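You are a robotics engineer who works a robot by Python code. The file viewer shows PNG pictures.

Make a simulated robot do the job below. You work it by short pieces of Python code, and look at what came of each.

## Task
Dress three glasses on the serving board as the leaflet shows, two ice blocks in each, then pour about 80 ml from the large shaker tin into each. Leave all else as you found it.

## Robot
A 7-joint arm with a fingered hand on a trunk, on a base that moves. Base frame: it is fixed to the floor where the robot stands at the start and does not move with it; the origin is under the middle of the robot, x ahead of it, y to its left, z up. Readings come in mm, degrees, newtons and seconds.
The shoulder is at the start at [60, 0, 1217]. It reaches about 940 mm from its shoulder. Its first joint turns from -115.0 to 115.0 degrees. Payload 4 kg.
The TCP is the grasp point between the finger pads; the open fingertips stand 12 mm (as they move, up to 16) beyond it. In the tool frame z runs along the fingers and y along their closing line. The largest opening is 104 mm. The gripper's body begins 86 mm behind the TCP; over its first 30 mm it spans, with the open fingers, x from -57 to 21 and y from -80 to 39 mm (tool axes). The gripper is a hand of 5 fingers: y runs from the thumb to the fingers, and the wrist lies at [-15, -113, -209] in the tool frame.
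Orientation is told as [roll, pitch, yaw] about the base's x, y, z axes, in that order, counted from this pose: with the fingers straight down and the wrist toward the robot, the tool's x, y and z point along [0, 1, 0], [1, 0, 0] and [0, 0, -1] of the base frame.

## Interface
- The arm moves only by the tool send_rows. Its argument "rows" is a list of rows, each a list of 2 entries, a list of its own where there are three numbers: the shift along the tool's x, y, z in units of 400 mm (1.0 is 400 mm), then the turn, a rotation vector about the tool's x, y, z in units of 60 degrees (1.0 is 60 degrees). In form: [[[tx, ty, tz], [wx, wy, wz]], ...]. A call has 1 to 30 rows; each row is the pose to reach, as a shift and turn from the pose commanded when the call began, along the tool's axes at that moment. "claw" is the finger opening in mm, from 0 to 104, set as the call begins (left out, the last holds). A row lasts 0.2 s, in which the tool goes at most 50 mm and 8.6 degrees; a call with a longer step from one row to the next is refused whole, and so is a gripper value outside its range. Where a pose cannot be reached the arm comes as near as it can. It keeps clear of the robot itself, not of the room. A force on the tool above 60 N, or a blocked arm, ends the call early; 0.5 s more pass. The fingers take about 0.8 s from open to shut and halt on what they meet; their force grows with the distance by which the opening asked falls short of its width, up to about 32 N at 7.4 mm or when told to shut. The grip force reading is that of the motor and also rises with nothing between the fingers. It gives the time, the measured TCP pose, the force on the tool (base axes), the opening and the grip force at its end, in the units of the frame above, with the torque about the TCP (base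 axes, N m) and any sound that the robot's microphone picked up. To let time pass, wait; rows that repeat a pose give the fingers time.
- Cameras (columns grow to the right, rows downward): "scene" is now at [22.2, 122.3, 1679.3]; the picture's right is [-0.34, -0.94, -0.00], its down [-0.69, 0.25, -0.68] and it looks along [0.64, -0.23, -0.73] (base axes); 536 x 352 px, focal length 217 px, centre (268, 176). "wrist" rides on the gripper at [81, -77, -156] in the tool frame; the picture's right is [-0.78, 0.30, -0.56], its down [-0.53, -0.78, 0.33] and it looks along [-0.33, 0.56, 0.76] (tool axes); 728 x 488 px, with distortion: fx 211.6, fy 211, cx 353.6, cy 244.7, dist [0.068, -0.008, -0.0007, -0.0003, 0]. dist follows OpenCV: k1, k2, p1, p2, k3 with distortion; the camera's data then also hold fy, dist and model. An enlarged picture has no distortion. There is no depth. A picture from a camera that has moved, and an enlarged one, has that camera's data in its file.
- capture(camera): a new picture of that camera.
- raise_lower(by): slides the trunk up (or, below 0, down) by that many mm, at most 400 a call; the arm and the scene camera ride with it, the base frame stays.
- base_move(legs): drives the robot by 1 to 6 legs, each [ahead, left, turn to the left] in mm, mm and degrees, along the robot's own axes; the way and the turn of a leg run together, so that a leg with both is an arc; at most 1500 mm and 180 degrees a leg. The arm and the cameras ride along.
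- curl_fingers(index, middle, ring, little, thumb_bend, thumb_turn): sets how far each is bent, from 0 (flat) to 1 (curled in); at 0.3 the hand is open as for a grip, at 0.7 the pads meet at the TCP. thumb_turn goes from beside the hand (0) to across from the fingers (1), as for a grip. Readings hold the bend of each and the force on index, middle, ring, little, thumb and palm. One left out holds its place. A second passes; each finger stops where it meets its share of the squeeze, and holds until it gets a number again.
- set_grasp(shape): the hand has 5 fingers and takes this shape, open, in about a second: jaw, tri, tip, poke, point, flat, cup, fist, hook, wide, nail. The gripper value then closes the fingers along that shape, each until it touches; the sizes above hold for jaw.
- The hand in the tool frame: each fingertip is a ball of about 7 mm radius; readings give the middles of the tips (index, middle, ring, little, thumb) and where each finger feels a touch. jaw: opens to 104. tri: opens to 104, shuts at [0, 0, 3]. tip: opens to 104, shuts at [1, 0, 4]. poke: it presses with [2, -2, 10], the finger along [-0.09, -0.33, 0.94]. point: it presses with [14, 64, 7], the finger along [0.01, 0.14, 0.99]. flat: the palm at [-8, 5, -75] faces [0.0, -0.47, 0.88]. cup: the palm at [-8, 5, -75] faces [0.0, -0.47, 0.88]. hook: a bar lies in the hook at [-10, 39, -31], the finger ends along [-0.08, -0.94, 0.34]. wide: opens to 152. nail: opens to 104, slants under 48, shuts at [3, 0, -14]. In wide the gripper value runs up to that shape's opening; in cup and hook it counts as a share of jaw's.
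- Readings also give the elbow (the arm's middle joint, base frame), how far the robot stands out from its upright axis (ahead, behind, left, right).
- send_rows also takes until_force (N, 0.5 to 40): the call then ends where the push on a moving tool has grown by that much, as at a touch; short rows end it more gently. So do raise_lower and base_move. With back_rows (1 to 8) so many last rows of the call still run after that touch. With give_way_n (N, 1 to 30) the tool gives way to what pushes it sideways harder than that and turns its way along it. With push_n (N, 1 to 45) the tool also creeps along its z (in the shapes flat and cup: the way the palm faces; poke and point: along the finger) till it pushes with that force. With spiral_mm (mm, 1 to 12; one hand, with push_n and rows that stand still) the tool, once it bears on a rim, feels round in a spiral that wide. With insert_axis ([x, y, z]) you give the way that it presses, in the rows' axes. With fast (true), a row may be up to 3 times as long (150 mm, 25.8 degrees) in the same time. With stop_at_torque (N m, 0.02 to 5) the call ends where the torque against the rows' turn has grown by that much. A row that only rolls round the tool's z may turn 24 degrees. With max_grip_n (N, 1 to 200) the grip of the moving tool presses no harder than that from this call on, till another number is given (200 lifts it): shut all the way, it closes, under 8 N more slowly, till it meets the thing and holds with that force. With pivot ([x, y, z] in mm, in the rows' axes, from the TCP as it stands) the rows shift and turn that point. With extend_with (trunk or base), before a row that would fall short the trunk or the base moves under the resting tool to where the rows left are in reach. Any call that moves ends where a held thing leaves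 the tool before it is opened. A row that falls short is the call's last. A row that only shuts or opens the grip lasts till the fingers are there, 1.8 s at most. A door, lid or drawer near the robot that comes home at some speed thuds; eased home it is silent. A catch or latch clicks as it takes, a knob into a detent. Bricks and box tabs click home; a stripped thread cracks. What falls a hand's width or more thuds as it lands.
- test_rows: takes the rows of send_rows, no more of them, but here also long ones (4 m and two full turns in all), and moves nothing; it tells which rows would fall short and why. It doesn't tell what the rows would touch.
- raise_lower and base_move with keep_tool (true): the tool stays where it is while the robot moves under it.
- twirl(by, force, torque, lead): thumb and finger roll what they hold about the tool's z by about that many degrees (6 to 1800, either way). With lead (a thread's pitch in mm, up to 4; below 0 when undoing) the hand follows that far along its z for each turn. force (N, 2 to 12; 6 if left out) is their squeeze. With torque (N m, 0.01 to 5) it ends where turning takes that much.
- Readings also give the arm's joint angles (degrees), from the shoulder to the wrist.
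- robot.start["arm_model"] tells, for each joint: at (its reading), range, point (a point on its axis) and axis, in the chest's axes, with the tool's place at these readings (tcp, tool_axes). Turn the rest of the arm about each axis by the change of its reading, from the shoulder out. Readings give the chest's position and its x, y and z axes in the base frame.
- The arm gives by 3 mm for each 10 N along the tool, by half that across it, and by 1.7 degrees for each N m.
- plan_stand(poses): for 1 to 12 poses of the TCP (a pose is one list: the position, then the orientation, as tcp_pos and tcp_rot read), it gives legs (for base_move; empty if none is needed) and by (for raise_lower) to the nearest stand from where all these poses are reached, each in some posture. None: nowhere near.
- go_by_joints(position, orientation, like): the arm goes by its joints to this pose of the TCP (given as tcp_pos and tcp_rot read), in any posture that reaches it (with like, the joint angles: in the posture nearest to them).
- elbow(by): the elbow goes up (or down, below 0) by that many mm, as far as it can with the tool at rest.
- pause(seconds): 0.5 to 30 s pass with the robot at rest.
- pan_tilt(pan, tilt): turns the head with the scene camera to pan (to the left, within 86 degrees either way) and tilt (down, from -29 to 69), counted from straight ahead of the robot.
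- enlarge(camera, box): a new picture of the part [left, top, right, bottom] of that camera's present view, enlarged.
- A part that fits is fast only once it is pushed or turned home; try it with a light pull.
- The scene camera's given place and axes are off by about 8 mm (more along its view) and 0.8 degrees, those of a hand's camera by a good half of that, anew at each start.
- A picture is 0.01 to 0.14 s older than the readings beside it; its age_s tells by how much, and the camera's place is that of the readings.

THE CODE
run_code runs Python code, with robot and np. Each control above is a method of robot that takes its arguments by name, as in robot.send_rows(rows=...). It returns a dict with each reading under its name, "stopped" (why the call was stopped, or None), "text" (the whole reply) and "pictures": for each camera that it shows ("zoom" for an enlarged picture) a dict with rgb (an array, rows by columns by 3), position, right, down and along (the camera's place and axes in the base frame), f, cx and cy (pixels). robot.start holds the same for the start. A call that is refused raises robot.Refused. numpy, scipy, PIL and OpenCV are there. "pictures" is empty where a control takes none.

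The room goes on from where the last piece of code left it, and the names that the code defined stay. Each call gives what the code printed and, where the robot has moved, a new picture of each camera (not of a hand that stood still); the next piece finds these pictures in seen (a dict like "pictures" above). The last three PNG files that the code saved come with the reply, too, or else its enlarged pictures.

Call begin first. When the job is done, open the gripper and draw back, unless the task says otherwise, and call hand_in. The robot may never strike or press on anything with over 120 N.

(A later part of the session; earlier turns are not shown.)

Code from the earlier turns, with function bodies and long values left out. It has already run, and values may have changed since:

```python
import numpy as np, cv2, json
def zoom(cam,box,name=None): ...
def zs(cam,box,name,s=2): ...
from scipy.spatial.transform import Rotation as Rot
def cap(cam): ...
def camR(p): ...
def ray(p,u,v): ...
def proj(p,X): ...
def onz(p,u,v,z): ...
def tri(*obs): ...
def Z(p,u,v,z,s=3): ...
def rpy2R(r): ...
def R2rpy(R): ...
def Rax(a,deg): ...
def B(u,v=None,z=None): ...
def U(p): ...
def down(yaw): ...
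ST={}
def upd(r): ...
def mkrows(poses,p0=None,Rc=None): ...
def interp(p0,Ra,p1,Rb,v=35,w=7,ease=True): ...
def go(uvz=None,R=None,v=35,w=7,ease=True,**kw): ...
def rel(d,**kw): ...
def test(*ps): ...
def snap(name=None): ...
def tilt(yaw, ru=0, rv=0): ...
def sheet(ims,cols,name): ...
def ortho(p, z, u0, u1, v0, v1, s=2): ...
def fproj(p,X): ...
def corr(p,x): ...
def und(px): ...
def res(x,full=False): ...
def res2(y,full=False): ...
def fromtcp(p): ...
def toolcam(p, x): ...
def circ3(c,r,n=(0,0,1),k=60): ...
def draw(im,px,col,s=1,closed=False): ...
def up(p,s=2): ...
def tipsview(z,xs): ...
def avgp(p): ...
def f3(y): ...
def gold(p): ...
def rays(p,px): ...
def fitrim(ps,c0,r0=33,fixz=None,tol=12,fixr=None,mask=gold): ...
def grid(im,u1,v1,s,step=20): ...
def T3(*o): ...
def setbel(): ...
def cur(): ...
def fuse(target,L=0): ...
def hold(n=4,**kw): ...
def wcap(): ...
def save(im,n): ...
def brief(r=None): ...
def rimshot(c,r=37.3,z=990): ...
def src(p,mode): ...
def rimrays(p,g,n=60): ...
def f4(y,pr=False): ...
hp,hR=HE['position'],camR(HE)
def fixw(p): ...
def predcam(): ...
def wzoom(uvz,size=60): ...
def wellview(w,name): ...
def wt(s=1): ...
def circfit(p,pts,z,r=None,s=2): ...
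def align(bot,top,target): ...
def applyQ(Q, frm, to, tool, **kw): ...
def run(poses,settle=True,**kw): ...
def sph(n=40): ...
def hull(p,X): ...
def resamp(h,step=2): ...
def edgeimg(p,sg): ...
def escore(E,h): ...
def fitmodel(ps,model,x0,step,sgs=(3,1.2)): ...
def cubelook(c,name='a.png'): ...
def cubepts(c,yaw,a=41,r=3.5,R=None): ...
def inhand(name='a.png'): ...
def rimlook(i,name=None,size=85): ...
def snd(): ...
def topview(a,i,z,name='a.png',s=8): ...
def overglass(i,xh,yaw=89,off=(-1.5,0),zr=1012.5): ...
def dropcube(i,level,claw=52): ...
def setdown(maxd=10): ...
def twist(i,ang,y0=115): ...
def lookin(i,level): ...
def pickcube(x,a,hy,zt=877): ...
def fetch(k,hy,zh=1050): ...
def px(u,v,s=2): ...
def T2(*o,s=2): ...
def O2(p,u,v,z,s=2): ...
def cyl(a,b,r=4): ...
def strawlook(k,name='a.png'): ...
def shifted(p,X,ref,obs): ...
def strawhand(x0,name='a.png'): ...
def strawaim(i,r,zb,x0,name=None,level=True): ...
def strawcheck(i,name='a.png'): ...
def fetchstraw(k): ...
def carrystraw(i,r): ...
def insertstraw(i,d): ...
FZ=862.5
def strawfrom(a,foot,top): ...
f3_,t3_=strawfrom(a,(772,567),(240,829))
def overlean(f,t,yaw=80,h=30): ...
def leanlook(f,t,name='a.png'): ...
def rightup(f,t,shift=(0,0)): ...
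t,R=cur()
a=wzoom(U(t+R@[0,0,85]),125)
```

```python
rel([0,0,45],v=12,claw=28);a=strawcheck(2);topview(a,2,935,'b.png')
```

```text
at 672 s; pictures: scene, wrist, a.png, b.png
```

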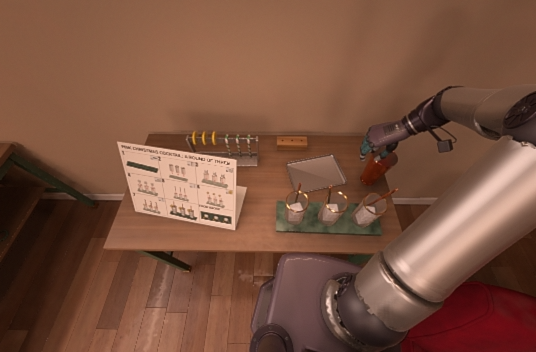

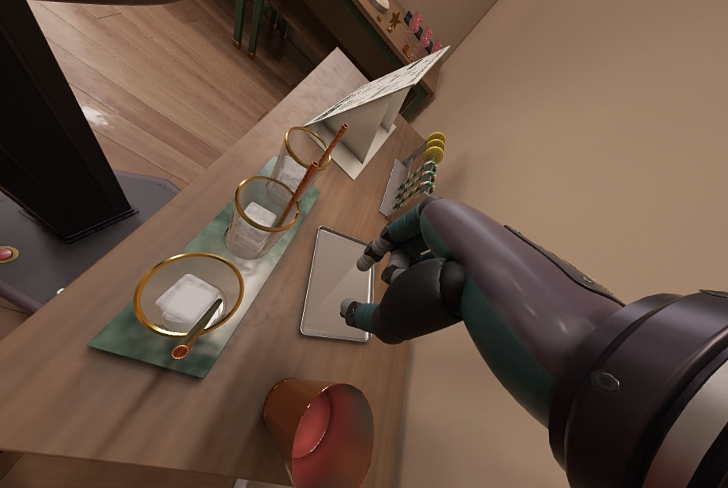

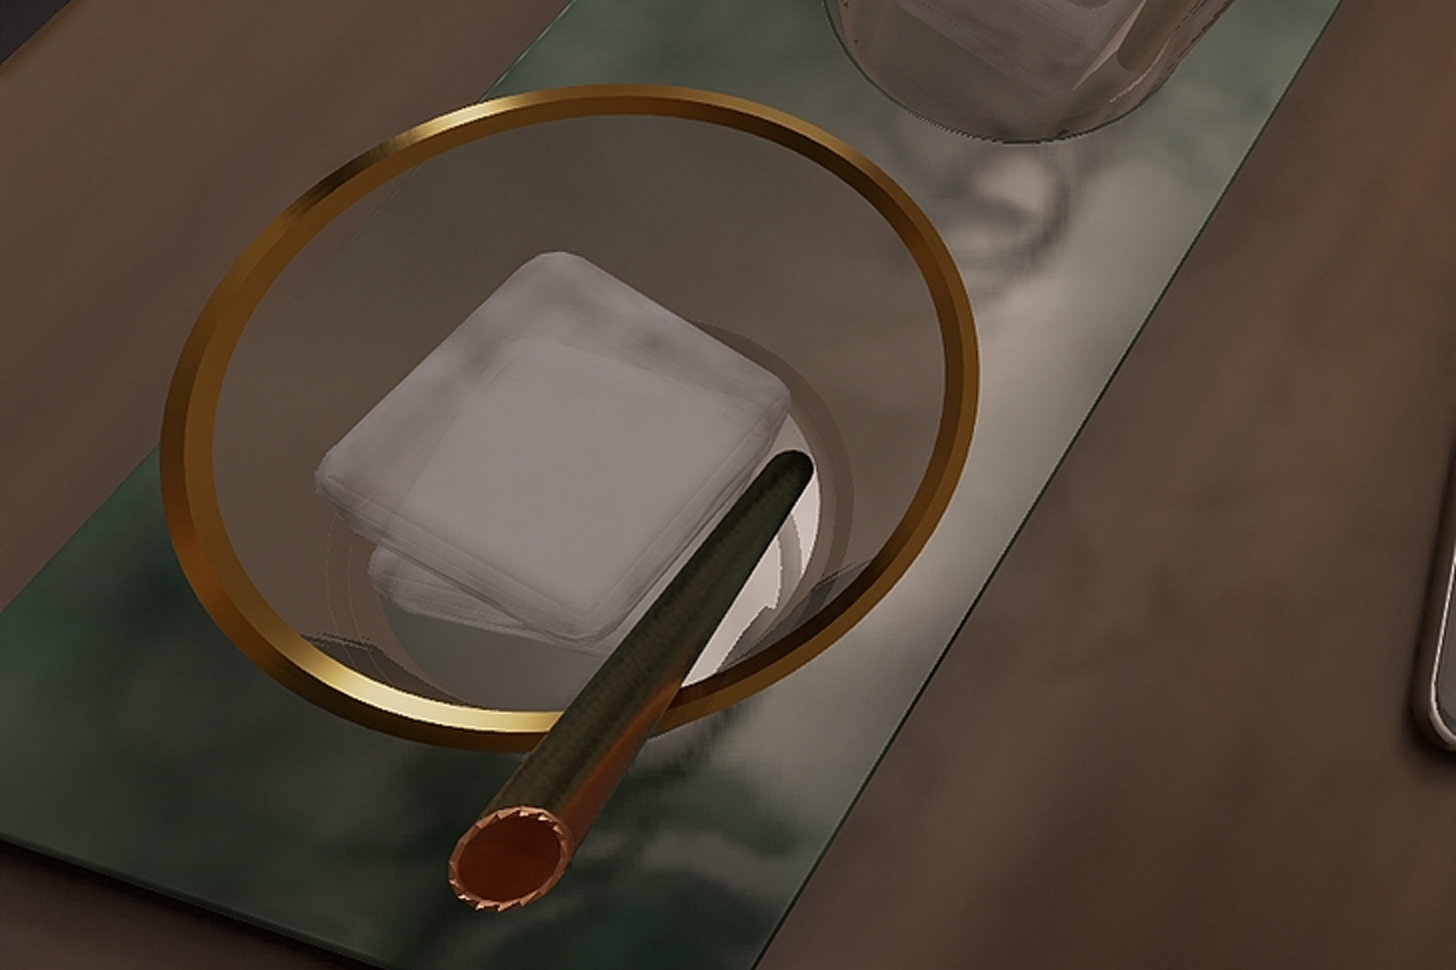

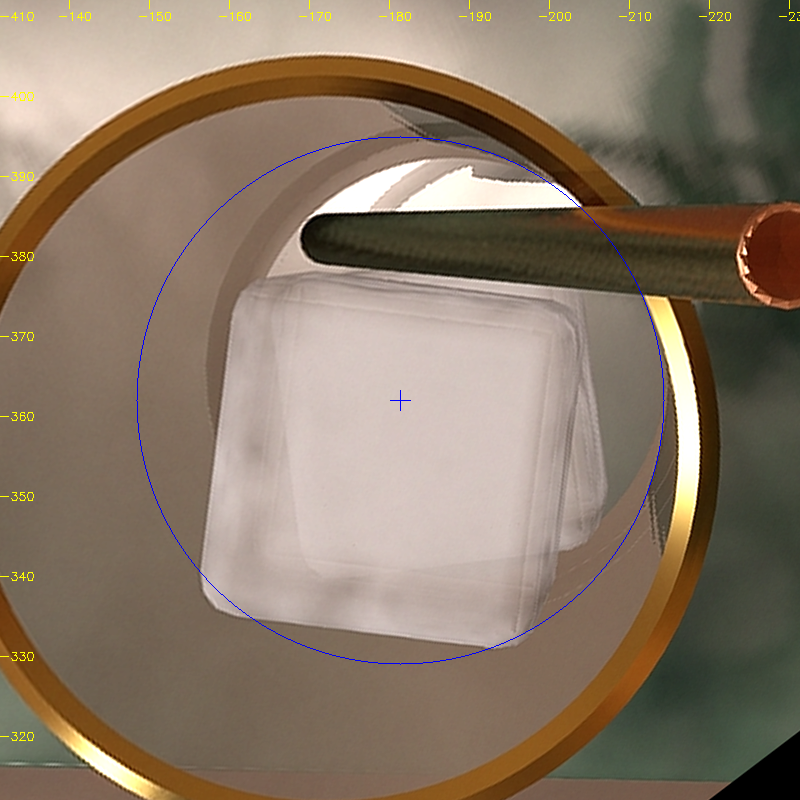

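```python
aT=a;f3_,t3_=strawfrom(aT,(792,470),(511,858));print(f3_,t3_)
print(test(([t3_[0],t3_[1],1115],tilt(0,17)),([t3_[0],t3_[1],1055],tilt(0,17)),([388,-181,1064],down(0))))
go([420,-200,1125],down(40));ax=overlean(f3_,t3_,yaw=0,h=28);brief();e,a=leanlook(f3_,t3_)
```

```text
[ 382.  -161.1  863. ] [ 381.7 -225.5 1062.9]
every row is in reach
fingertips at the last pose, as now bent (base frame): [[441.0, -76.0, 1060.0], [418.0, -91.0, 1111.0], [419.0, -107.0, 1119.0], [421.0, -118.0, 1126.0], [399.0, -87.0, 1061.0]]
t 679.8 stop None uvz [ 382.7 -232.8 1089.7] bel [ 381.9 -233.8 1089.6] rpyT [17.6 -0.2  0.2] F [0.4, 1.0, -0.2] w 27.4 ff [0.0, 0.0, 0.1, 0.1, 0.0, 0.1] J [39, 21, -2, 116, 58, 49, -92] elb [ 133. -115. 1546.] []
top [ 382.3 -227.    -4.1    3.8] 0.95 in tool [-2.7 -0.  27.4]
at 680 s; pictures: scene, wrist, a.png
```

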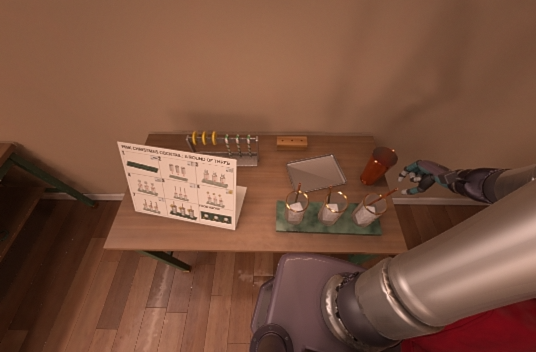

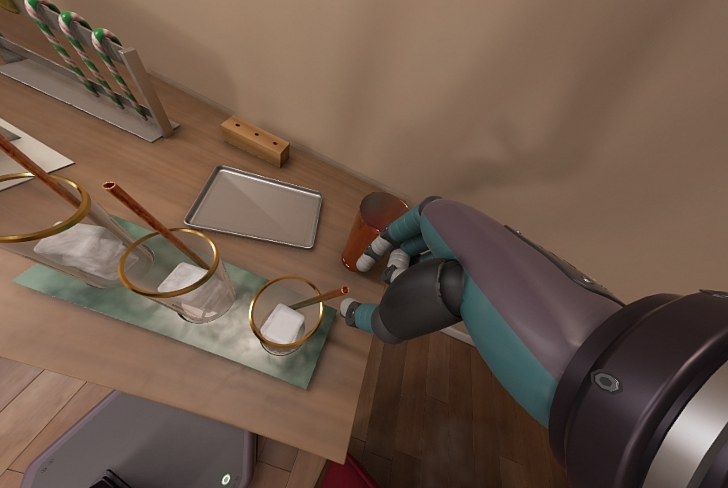

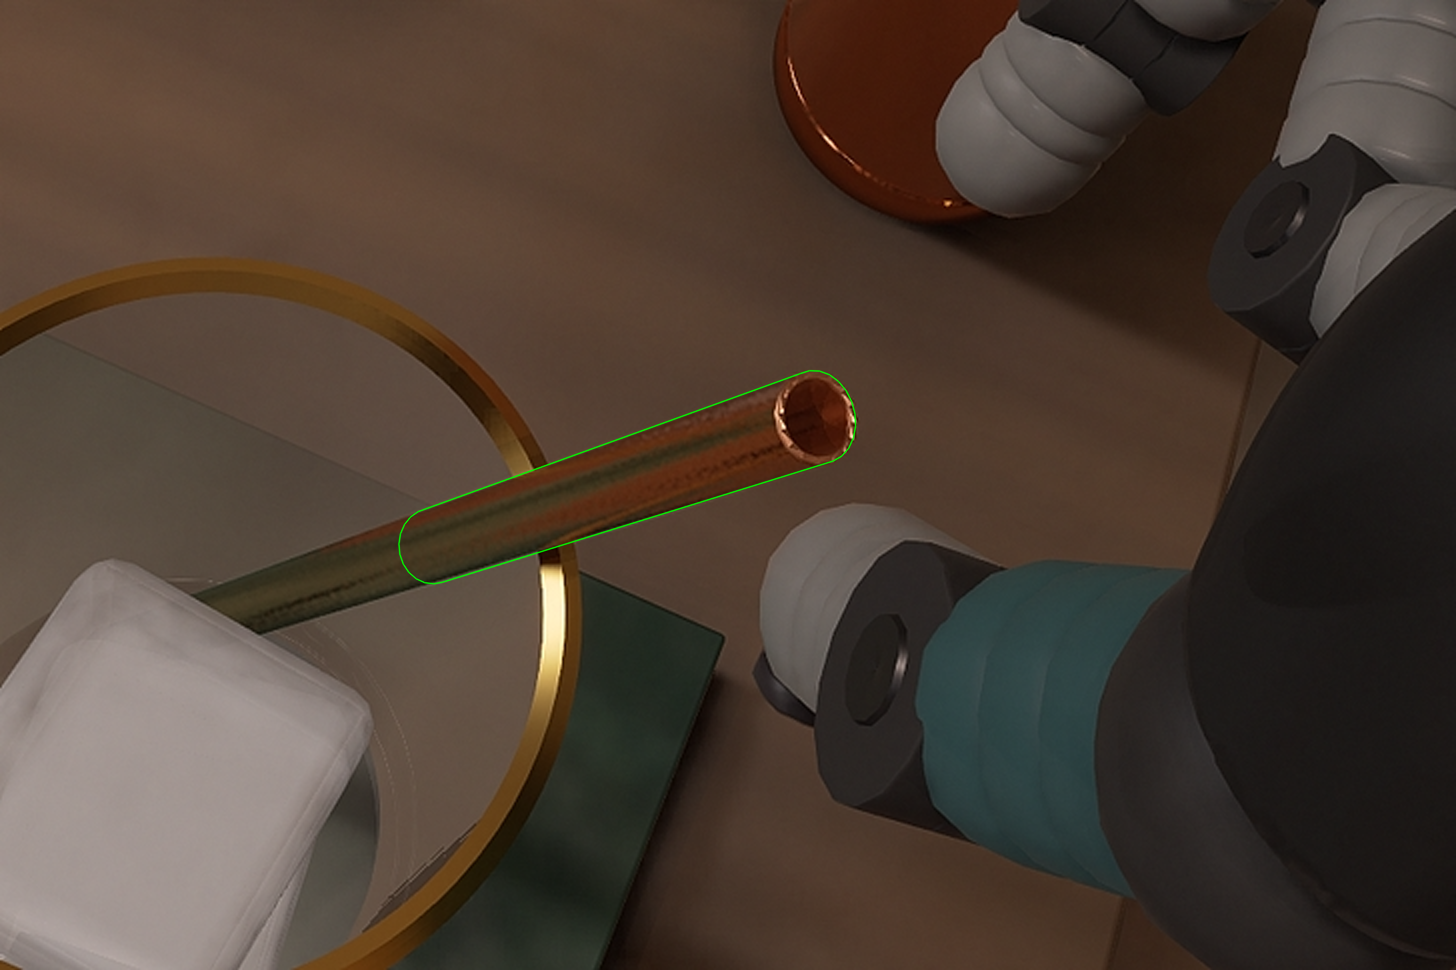

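```python
X,er=T2((aT,511,858),(a,815,418));print(X,er)
t3_=np.array([381.7,-225.8,X[2]])
def approach(f,t):
    e,a=leanlook(f,t);R=cur()[1]
    r=rel(U(R@np.array([e[0]-0.7,e[1]+0.3,e[2]+8])),v=6,until_force=2);upd(robot.pause(seconds=.5));hold(4,claw=15)
    for it in range(3):
        e,a=leanlook(f,t)
        if abs(e[0]-0.7)<0.8 and abs(e[1])<1.0: break
        rel(U(R@np.array([e[0]-0.7,e[1],0])));upd(robot.pause(seconds=.5))
    brief();print(ST['fingertips'])
approach(f3_,t3_)
```

```text
[ 381.6 -226.  1064.3] [0.6 0.6]
top [ 381.7 -226.9   -7.3    7.8] 0.92 in tool [-2.2 -0.6 26. ]
top [ 380.6 -226.     0.7   -1.5] 0.93 in tool [ 2.3 -0.1 -7.2]
top [ 381.2 -227.     0.8   -1.3] 0.93 in tool [ 0.3 -0.  -6.9]
t 685.5 stop None uvz [ 380.9 -225.  1057.9] bel [ 381.2 -224.7 1057.1] rpyT [17.6 -0.2  0.2] F [-0.6, -0.6, -1.3] w 17.7 ff [0.0, 0.0, 0.0, 0.1, 0.1, 0.0] J [39, 25, -1, 119, 63, 45, -98] elb [ 145. -133. 1536.] []
[[1.0, 15.5, 3.9], [-9.3, -4.1, -46.7], [-25.2, -7.2, -55.2], [-36.2, -7.9, -61.1], [0.0, -16.1, 3.6]]
at 686 s; pictures: scene, wrist, a.png
```

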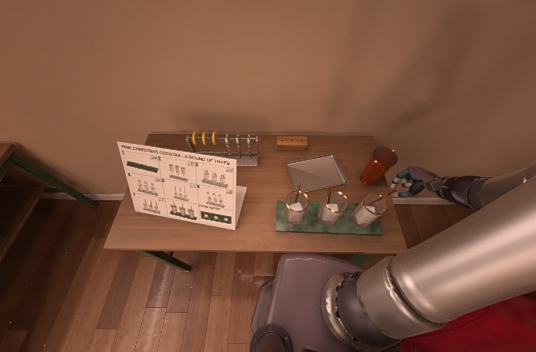

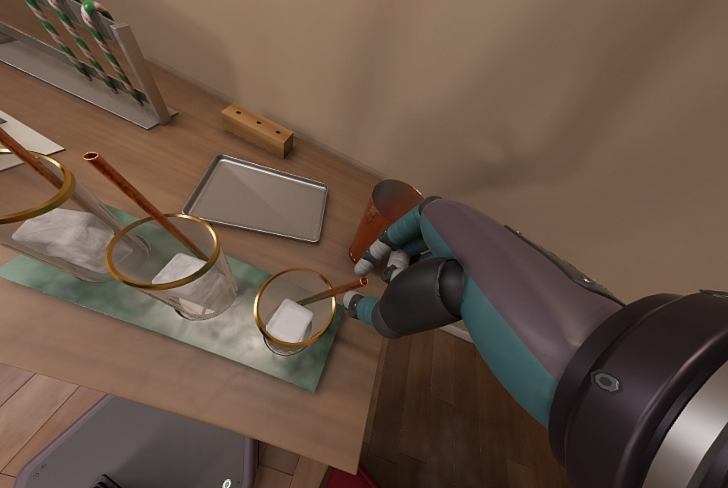

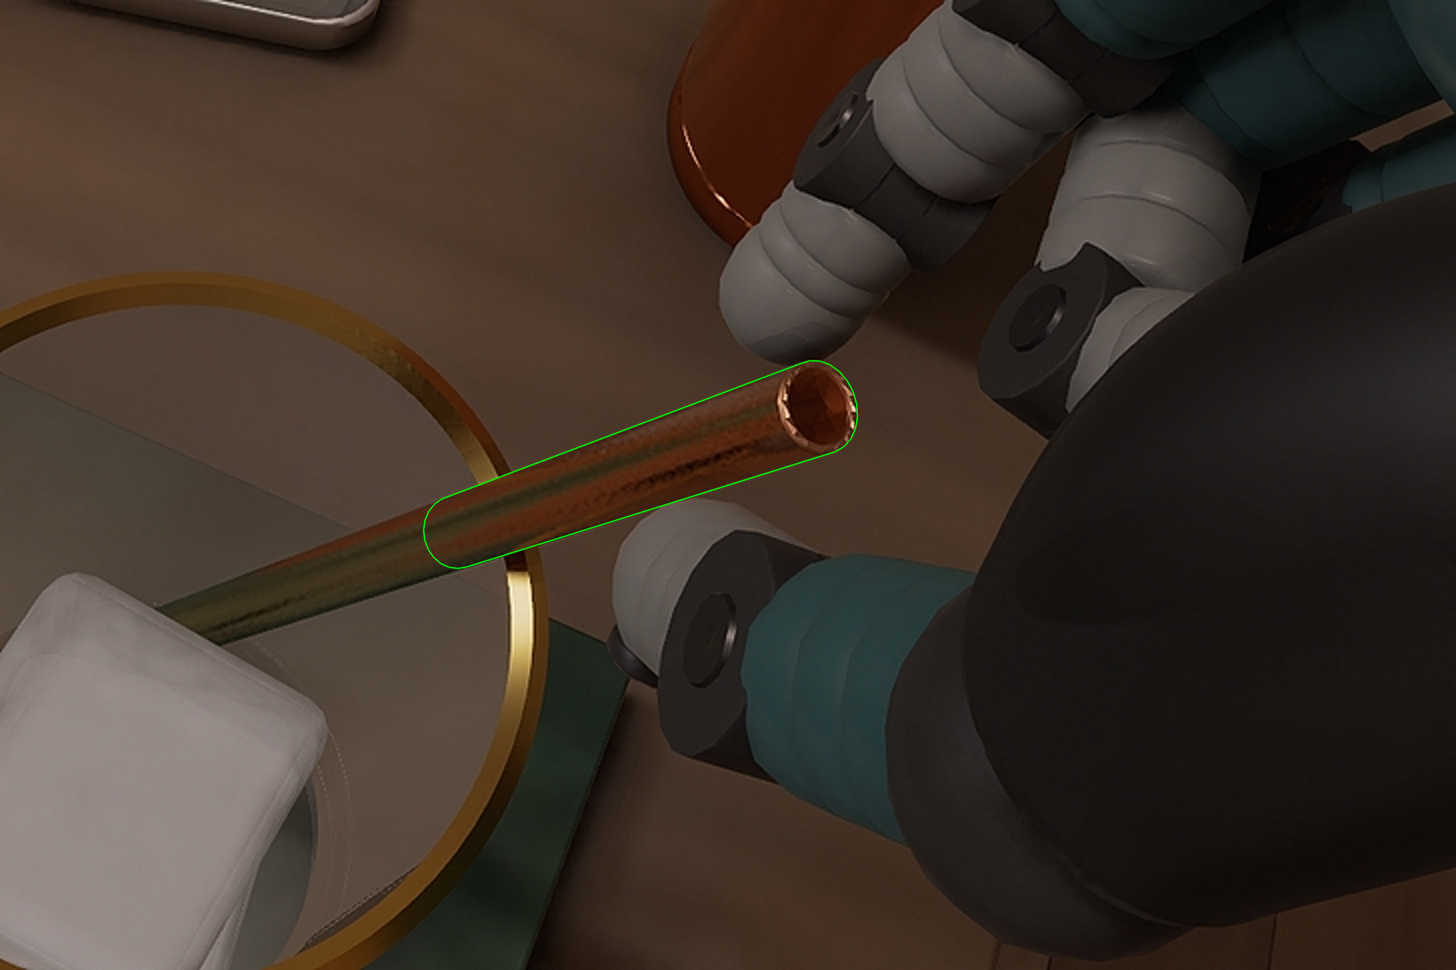

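```python
hold(8,claw=0,max_grip_n=5);brief();print(ST['fingertips'])
e,a=leanlook(f3_,t3_,'a.png')
if min(ST['finger forces'][0],ST['finger forces'][4])>2 and abs(e[1])<3:
    go([387.5,-205,1064],tilt(0,9),v=3,w=1.2);brief()
    if min(ST['finger forces'][0],ST['finger forces'][4])>1.5:
        go([388,-181.5,1069],down(0),v=3,w=1.2);brief()
    t,R=cur();a=wzoom(U(t+R@[0,0,85]),125);save(up(a),'b.png')
```

```text
t 687.7 stop None uvz [ 380.9 -225.  1057.8] bel [ 381.2 -224.7 1057.1] rpyT [17.6 -0.2  0.2] F [0.3, 0.4, -0.4] w 6.4 ff [3.9, 0.1, 0.1, 0.0, 4.0, 0.1] J [39, 25, -1, 119, 63, 45, -98] elb [ 145. -133. 1536.] ['touch: [[0.7, 4.0, 3.4], -, -, -, [0.3, -3.9, 3.1]]']
[[1.5, 9.5, 4.3], [-7.6, -2.1, -57.3], [-25.3, -5.7, -63.3], [-36.2, -5.6, -69.4], [-0.6, -9.4, 3.5]]
top [ 381.3 -227.    -1.2    0.3] 0.84 in tool [ 0.4  0.1 -7. ]
t 690.2 stop None uvz [ 387.8 -205.6 1062.8] bel [ 387.5 -205.1 1063.8] rpyT [9.2 0.  0. ] F [-0.4, 0.3, -0.6] w 6.5 ff [3.9, 0.0, 0.1, 0.0, 4.0, 0.1] J [35, 19, 2, 125, 67, 35, -101] elb [ 131. -101. 1549.] ['touch: [[0.3, 3.7, 4.7], -, -, -, [0.7, -4.5, 2.8]]']
t 693.1 stop None uvz [ 387. -181. 1069.] bel [ 387.8 -181.4 1069. ] rpyT [ 0.4  0.3 -0.2] F [0.1, -0.3, -0.7] w 6.5 ff [4.1, 0.0, 0.0, 0.1, 4.0, 0.0] J [31, 12, 5, 131, 73, 23, -106] elb [ 110.  -66. 1558.] ['touch: [[-0.1, 4.0, 3.7], -, -, -, [0.7, -3.4, 3.2]]']
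at 693 s; pictures: scene, wrist, a.png, b.png
```

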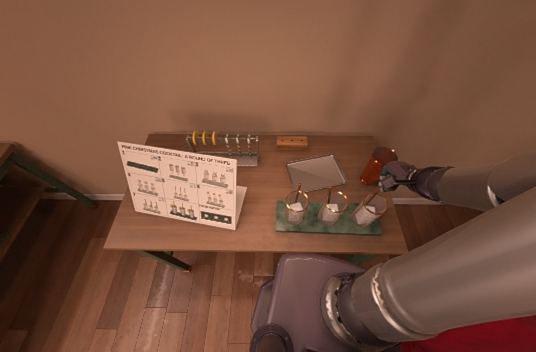

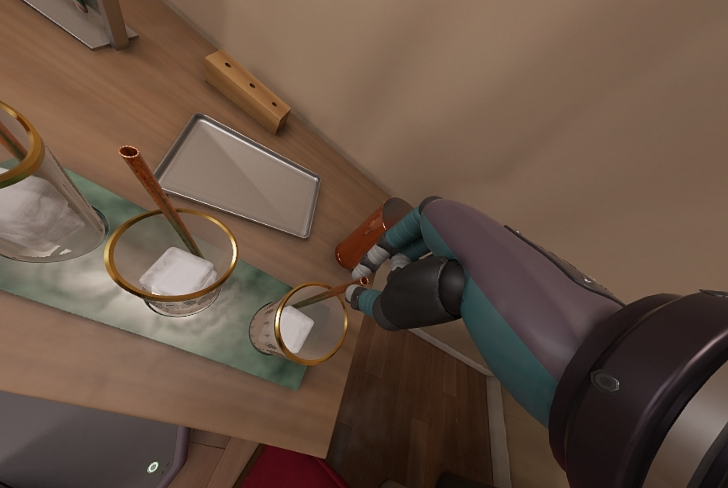

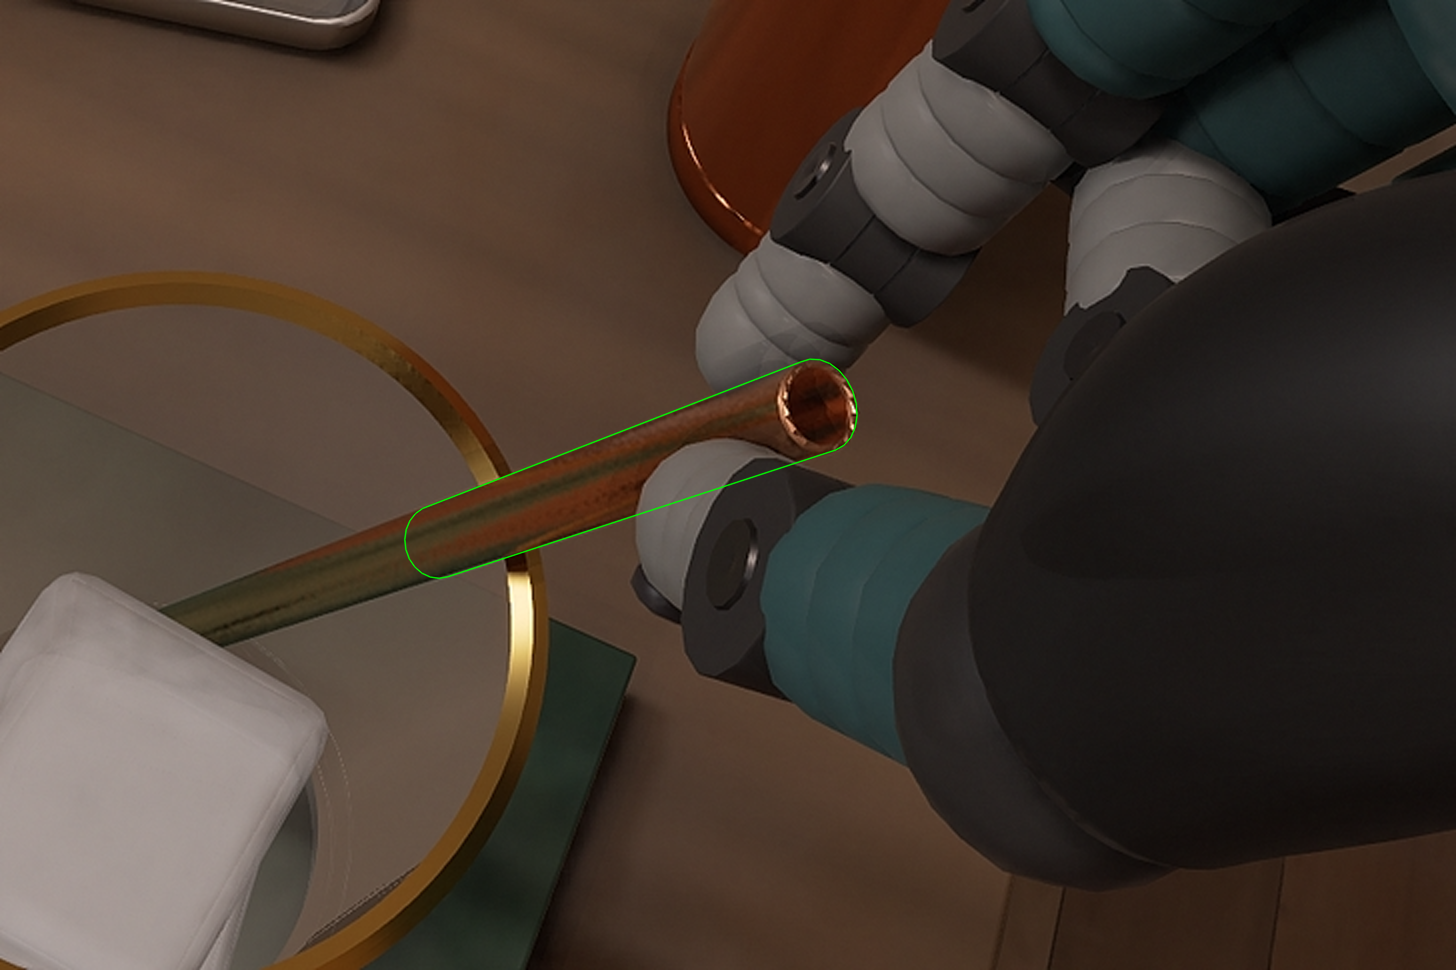

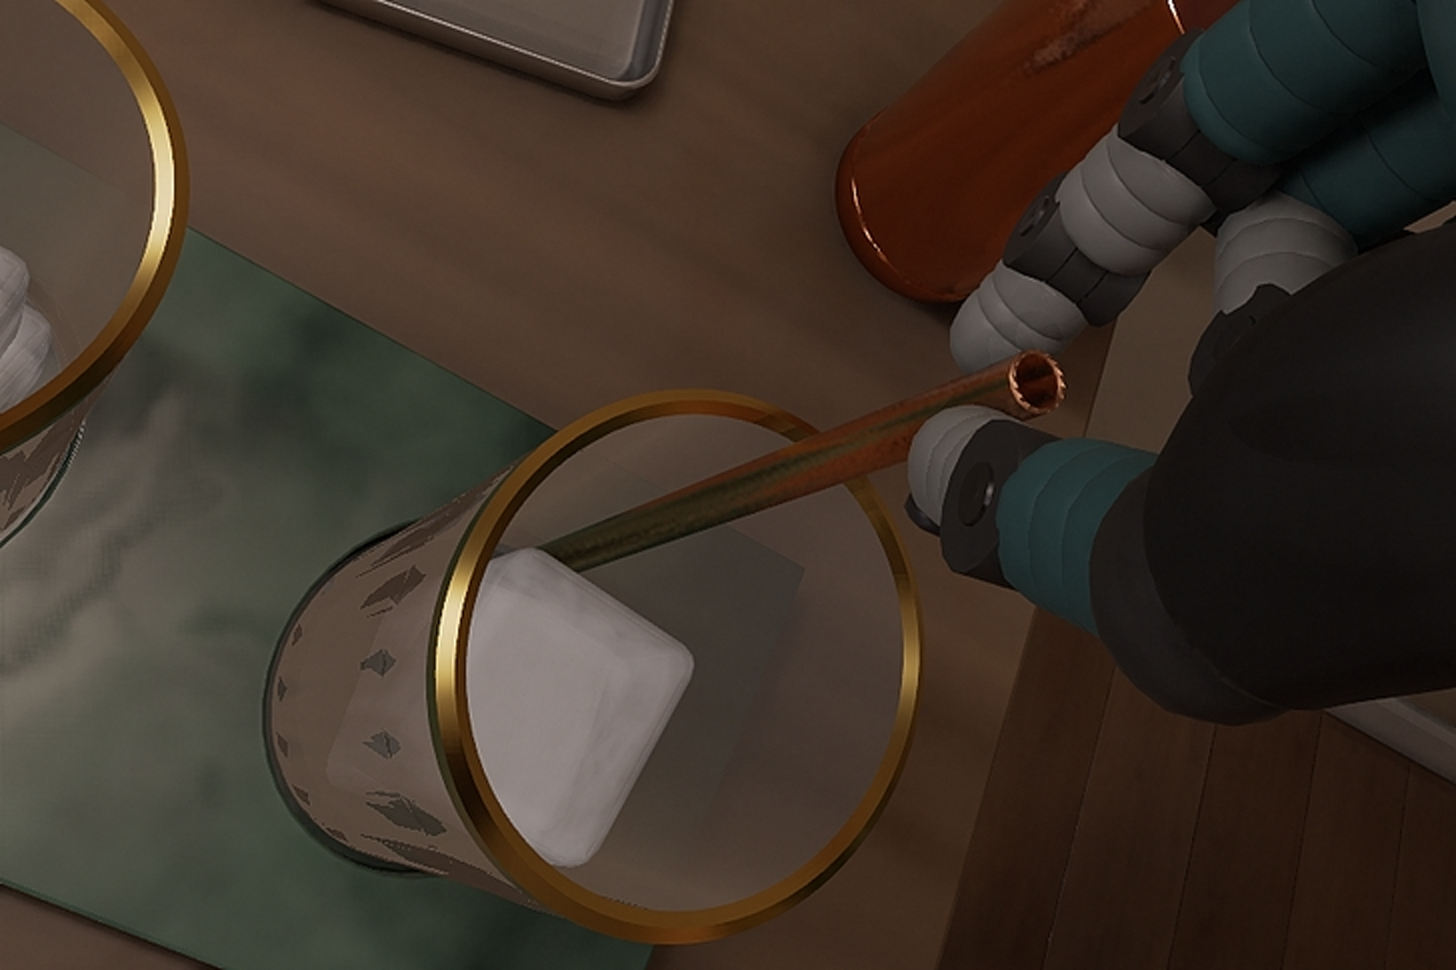

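```python
XS=np.zeros(6)
SZ1=zoom('scene',[270,150,410,242]);save(up(SZ1),'a.png')
def goldS(p):
    h=cv2.cvtColor(p['rgb'],cv2.COLOR_RGB2HSV);return (h[...,0]>=11)&(h[...,0]<=26)&(h[...,1]>165)&(h[...,2]>70)
save((goldS(SZ1)*255).astype(np.uint8),'b.png')
SZ2=zoom('scene',[255,120,345,180]);save(up(SZ2),'c.png')
```

```text
at 693 s; pictures: a.png, b.png, c.png
```

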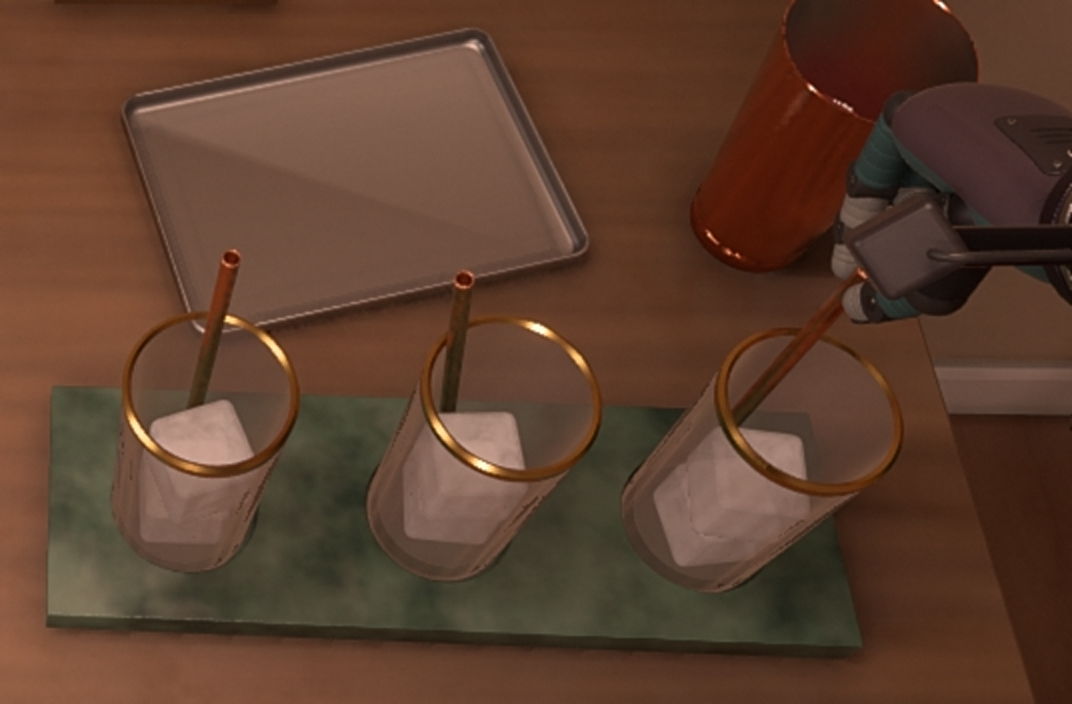

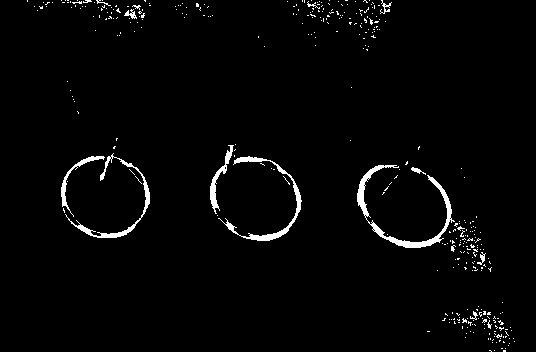

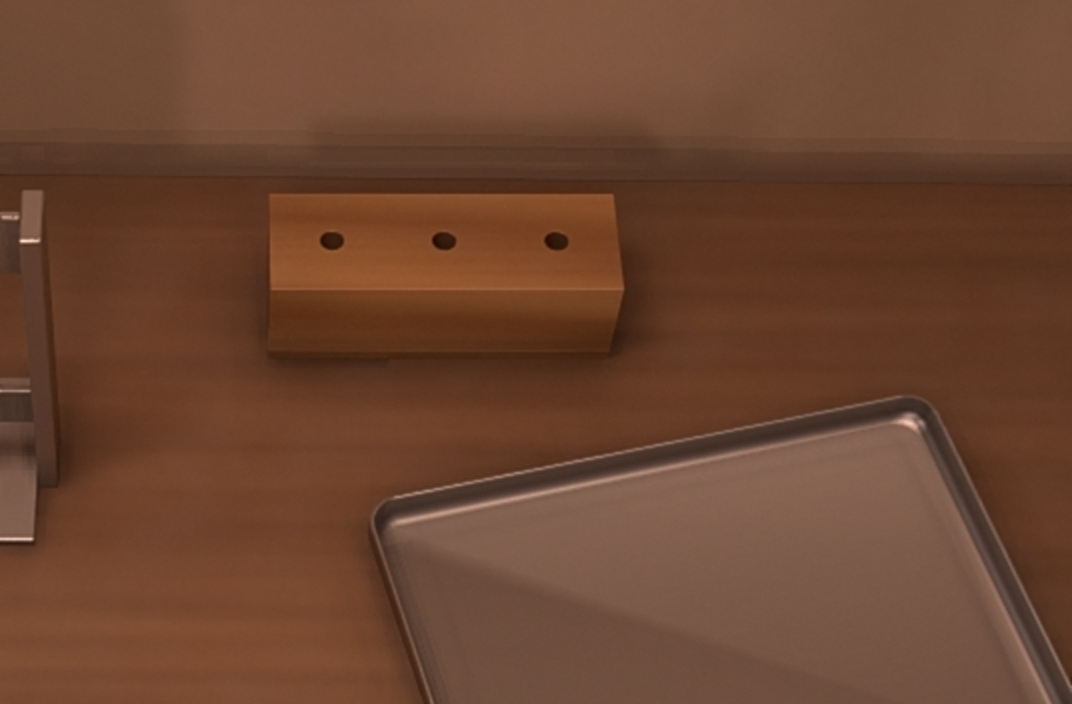

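```python
def strawplane(name):
    t,R=cur();a=wzoom(U(t+R@[0,0,50]),95);t,R=a['tool']
    # fit the visible upper 105 mm; the offset is searched across the line of sight only
    nrm=np.array([hp[1],-hp[0],0]);nrm/=np.linalg.norm(nrm)
    def ends(x): 
        top=np.array([x[0],x[1],-7.]);return U(t+R@top),U(t+R@(top+[0,0,105]+nrm*x[2]))
    m=lambda x:cyl(*ends(x));E=edgeimg(a,2)
    b=max([(escore(E,hull(a,m([.5,0,i]))),i) for i in np.arange(-8,8.1,.5)])[1]
    x,sc=fitmodel([a],m,[.5,0,b],[.5,.5,.5],sgs=(2,1));im=up(a);draw(im,hull(a,m(x)),(0,255,0),2,True);save(im,name)
    top,mid=ends(x);n=np.cross(top-U(a['position']),mid-top);n/=np.linalg.norm(n)
    print('fit',x,round(sc,2),'top',top);return n,top
def footfrom(*pl):
    A=np.array([n[:2] for n,t in pl]);b=np.array([n@t-n[2]*FZ for n,t in pl]);return np.linalg.lstsq(A,b,rcond=None)[0]
r=rel([0,0,-9],v=1.2,ease=False,until_force=1.3);brief();rel([0,0,-0.8])
P1=strawplane('a.png')
go(None,down(80),w=4);upd(robot.pause(seconds=.5));brief()
P2=strawplane('b.png');print('foot',footfrom(P1,P2))
```

```text
STOPPED stopped in row 6: the force on the tool changed by as much as was asked; the commanded pos
t 694.9 stop stopped in row 6: the force on the tool changed by as much as was asked; the commanded pose now lies on the row's line, as far along as the tool got uvz [ 388.1 -182.2 1065.3] bel [ 388.1 -182.2 1065.3] rpyT [ 0.4  0.3 -0.1] F [-0.6, 0.2, 0.3] w 6.7 ff [4.2, 0.1, 0.1, 0.1, 4.3, 0.0] J [31, 13, 6, 131, 74, 23, -107] elb [ 113.  -73. 1560.] ['touch: [[0.1, 4.3, 4.3], -, -, -, [1.7, -3.3, 2.9]]']
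fit [-0.1  0.9  1.6] 0.86 top [ 390.5 -182.2 1072. ]
t 703.5 stop None uvz [ 388.6 -180.9 1064.9] bel [ 388.8 -181.7 1064.7] rpyT [ 0.   0.2 79.7] F [0.5, 0.3, 0.7] w 6.5 ff [4.5, 0.0, 0.0, 0.1, 4.5, 0.1] J [33, 31, 8, 104, 30, 68, -136] elb [ 181. -144. 1521.] ['touch: [[1.4, 3.4, 4.1], -, -, -, [0.8, -4.9, 3.8]]']
fit [0.2 0.3 0.2] 0.87 top [ 388.7 -181.2 1071.9]
foot [ 387.4 -183.3]
at 703 s; pictures: scene, wrist, a.png, b.png
```

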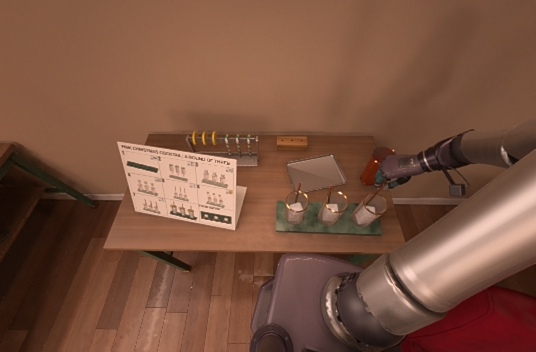

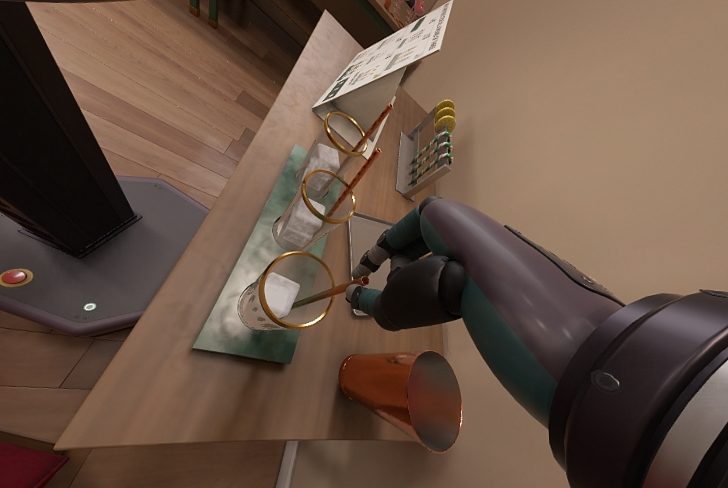

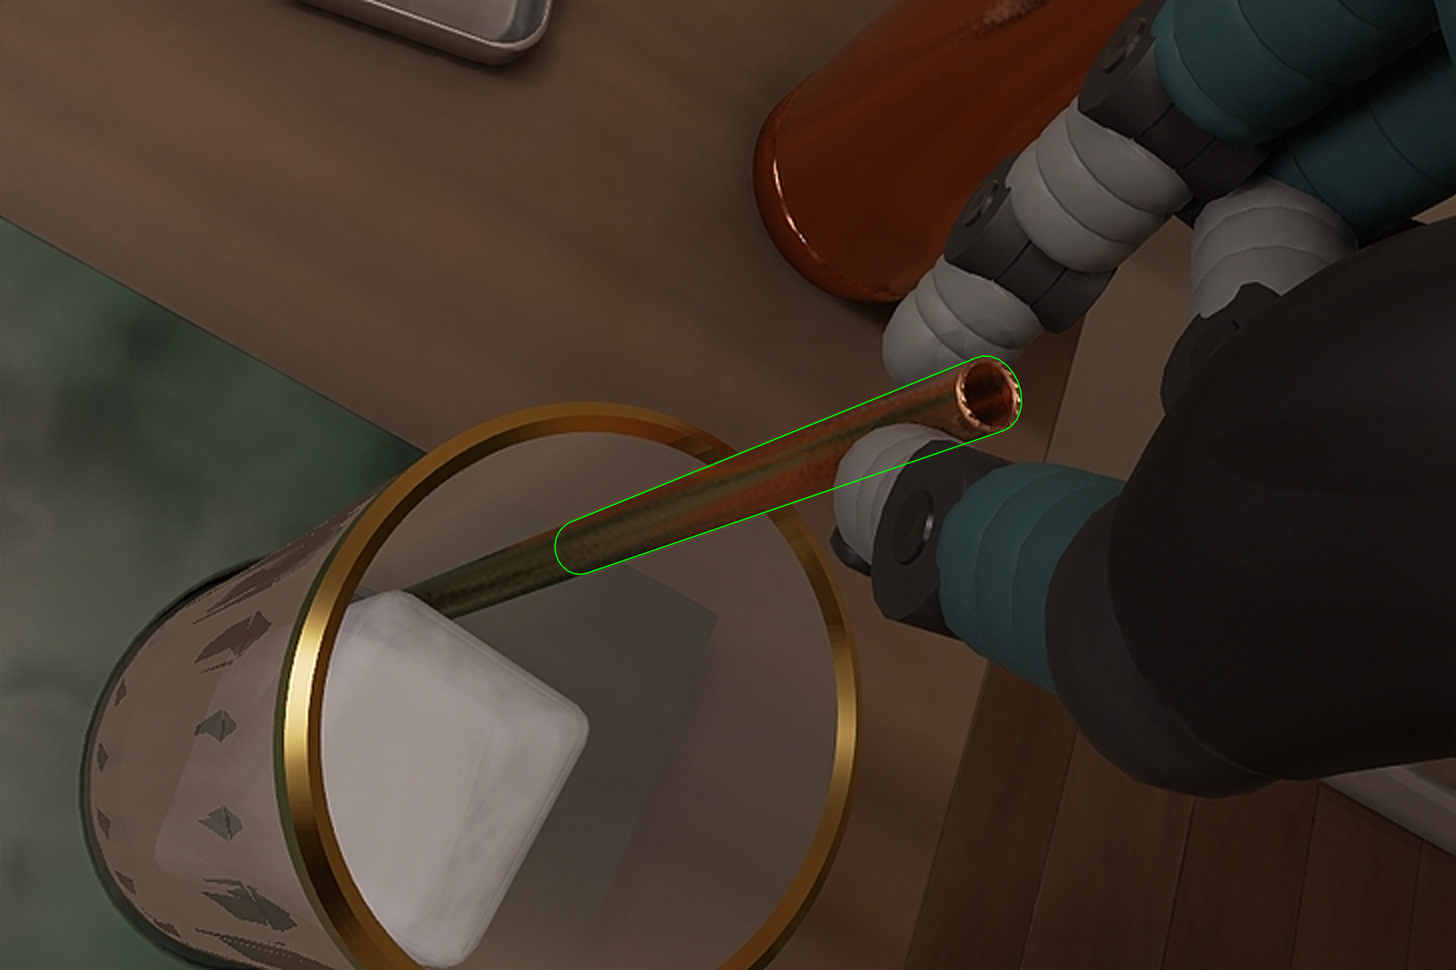

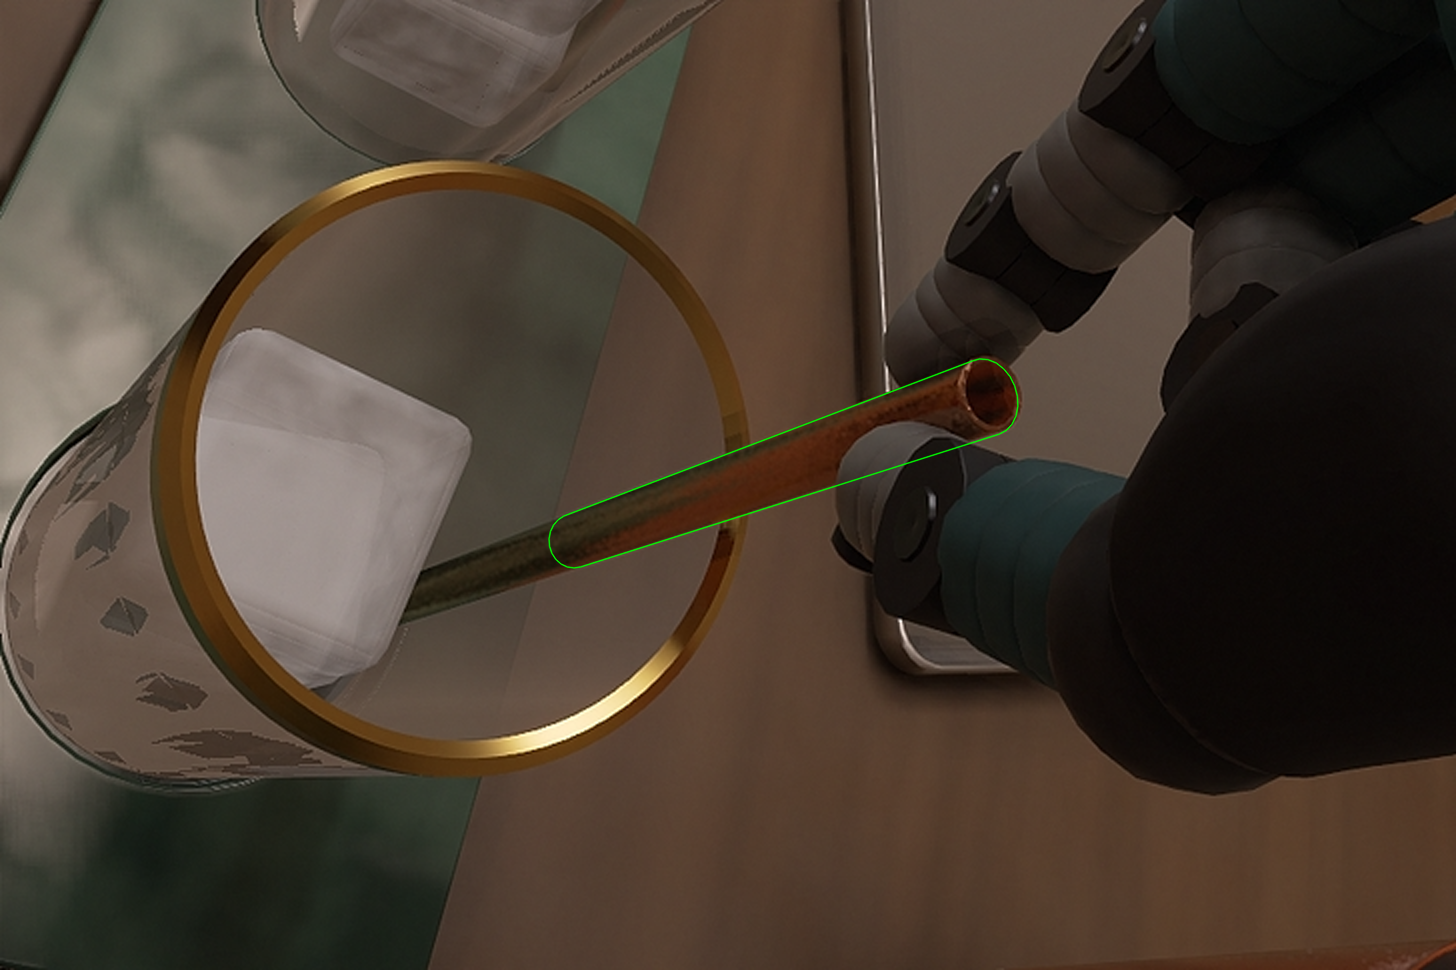

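```python
def slowopen():
    hold(4,max_grip_n=1.5);print(ST['finger forces'],ST['gripper_width'])
    hold(8,claw=10.5);print(ST['finger forces'],ST['gripper_width'],ST['fingertips'][0],ST['fingertips'][4])
    hold(6,claw=15);hold(5,claw=26)
rel([-1,-1.5,0]);slowopen();P2=strawplane('a.png')
rel([0,0,35],v=10);a=strawcheck(2,'b.png')
```

```text
[0.9, 0.1, 0.0, 0.1, 1.0, 0.0] 3.5
[0.1, 0.1, 0.1, 0.0, 0.0, 0.1] 9.9 [1.1, 11.5, 3.3] [-0.6, -13.2, 2.5]
fit [-0.5  0.2 -0.7] 0.95 top [ 387.9 -183.1 1071.7]
at 715 s; pictures: scene, wrist, a.png, b.png
```

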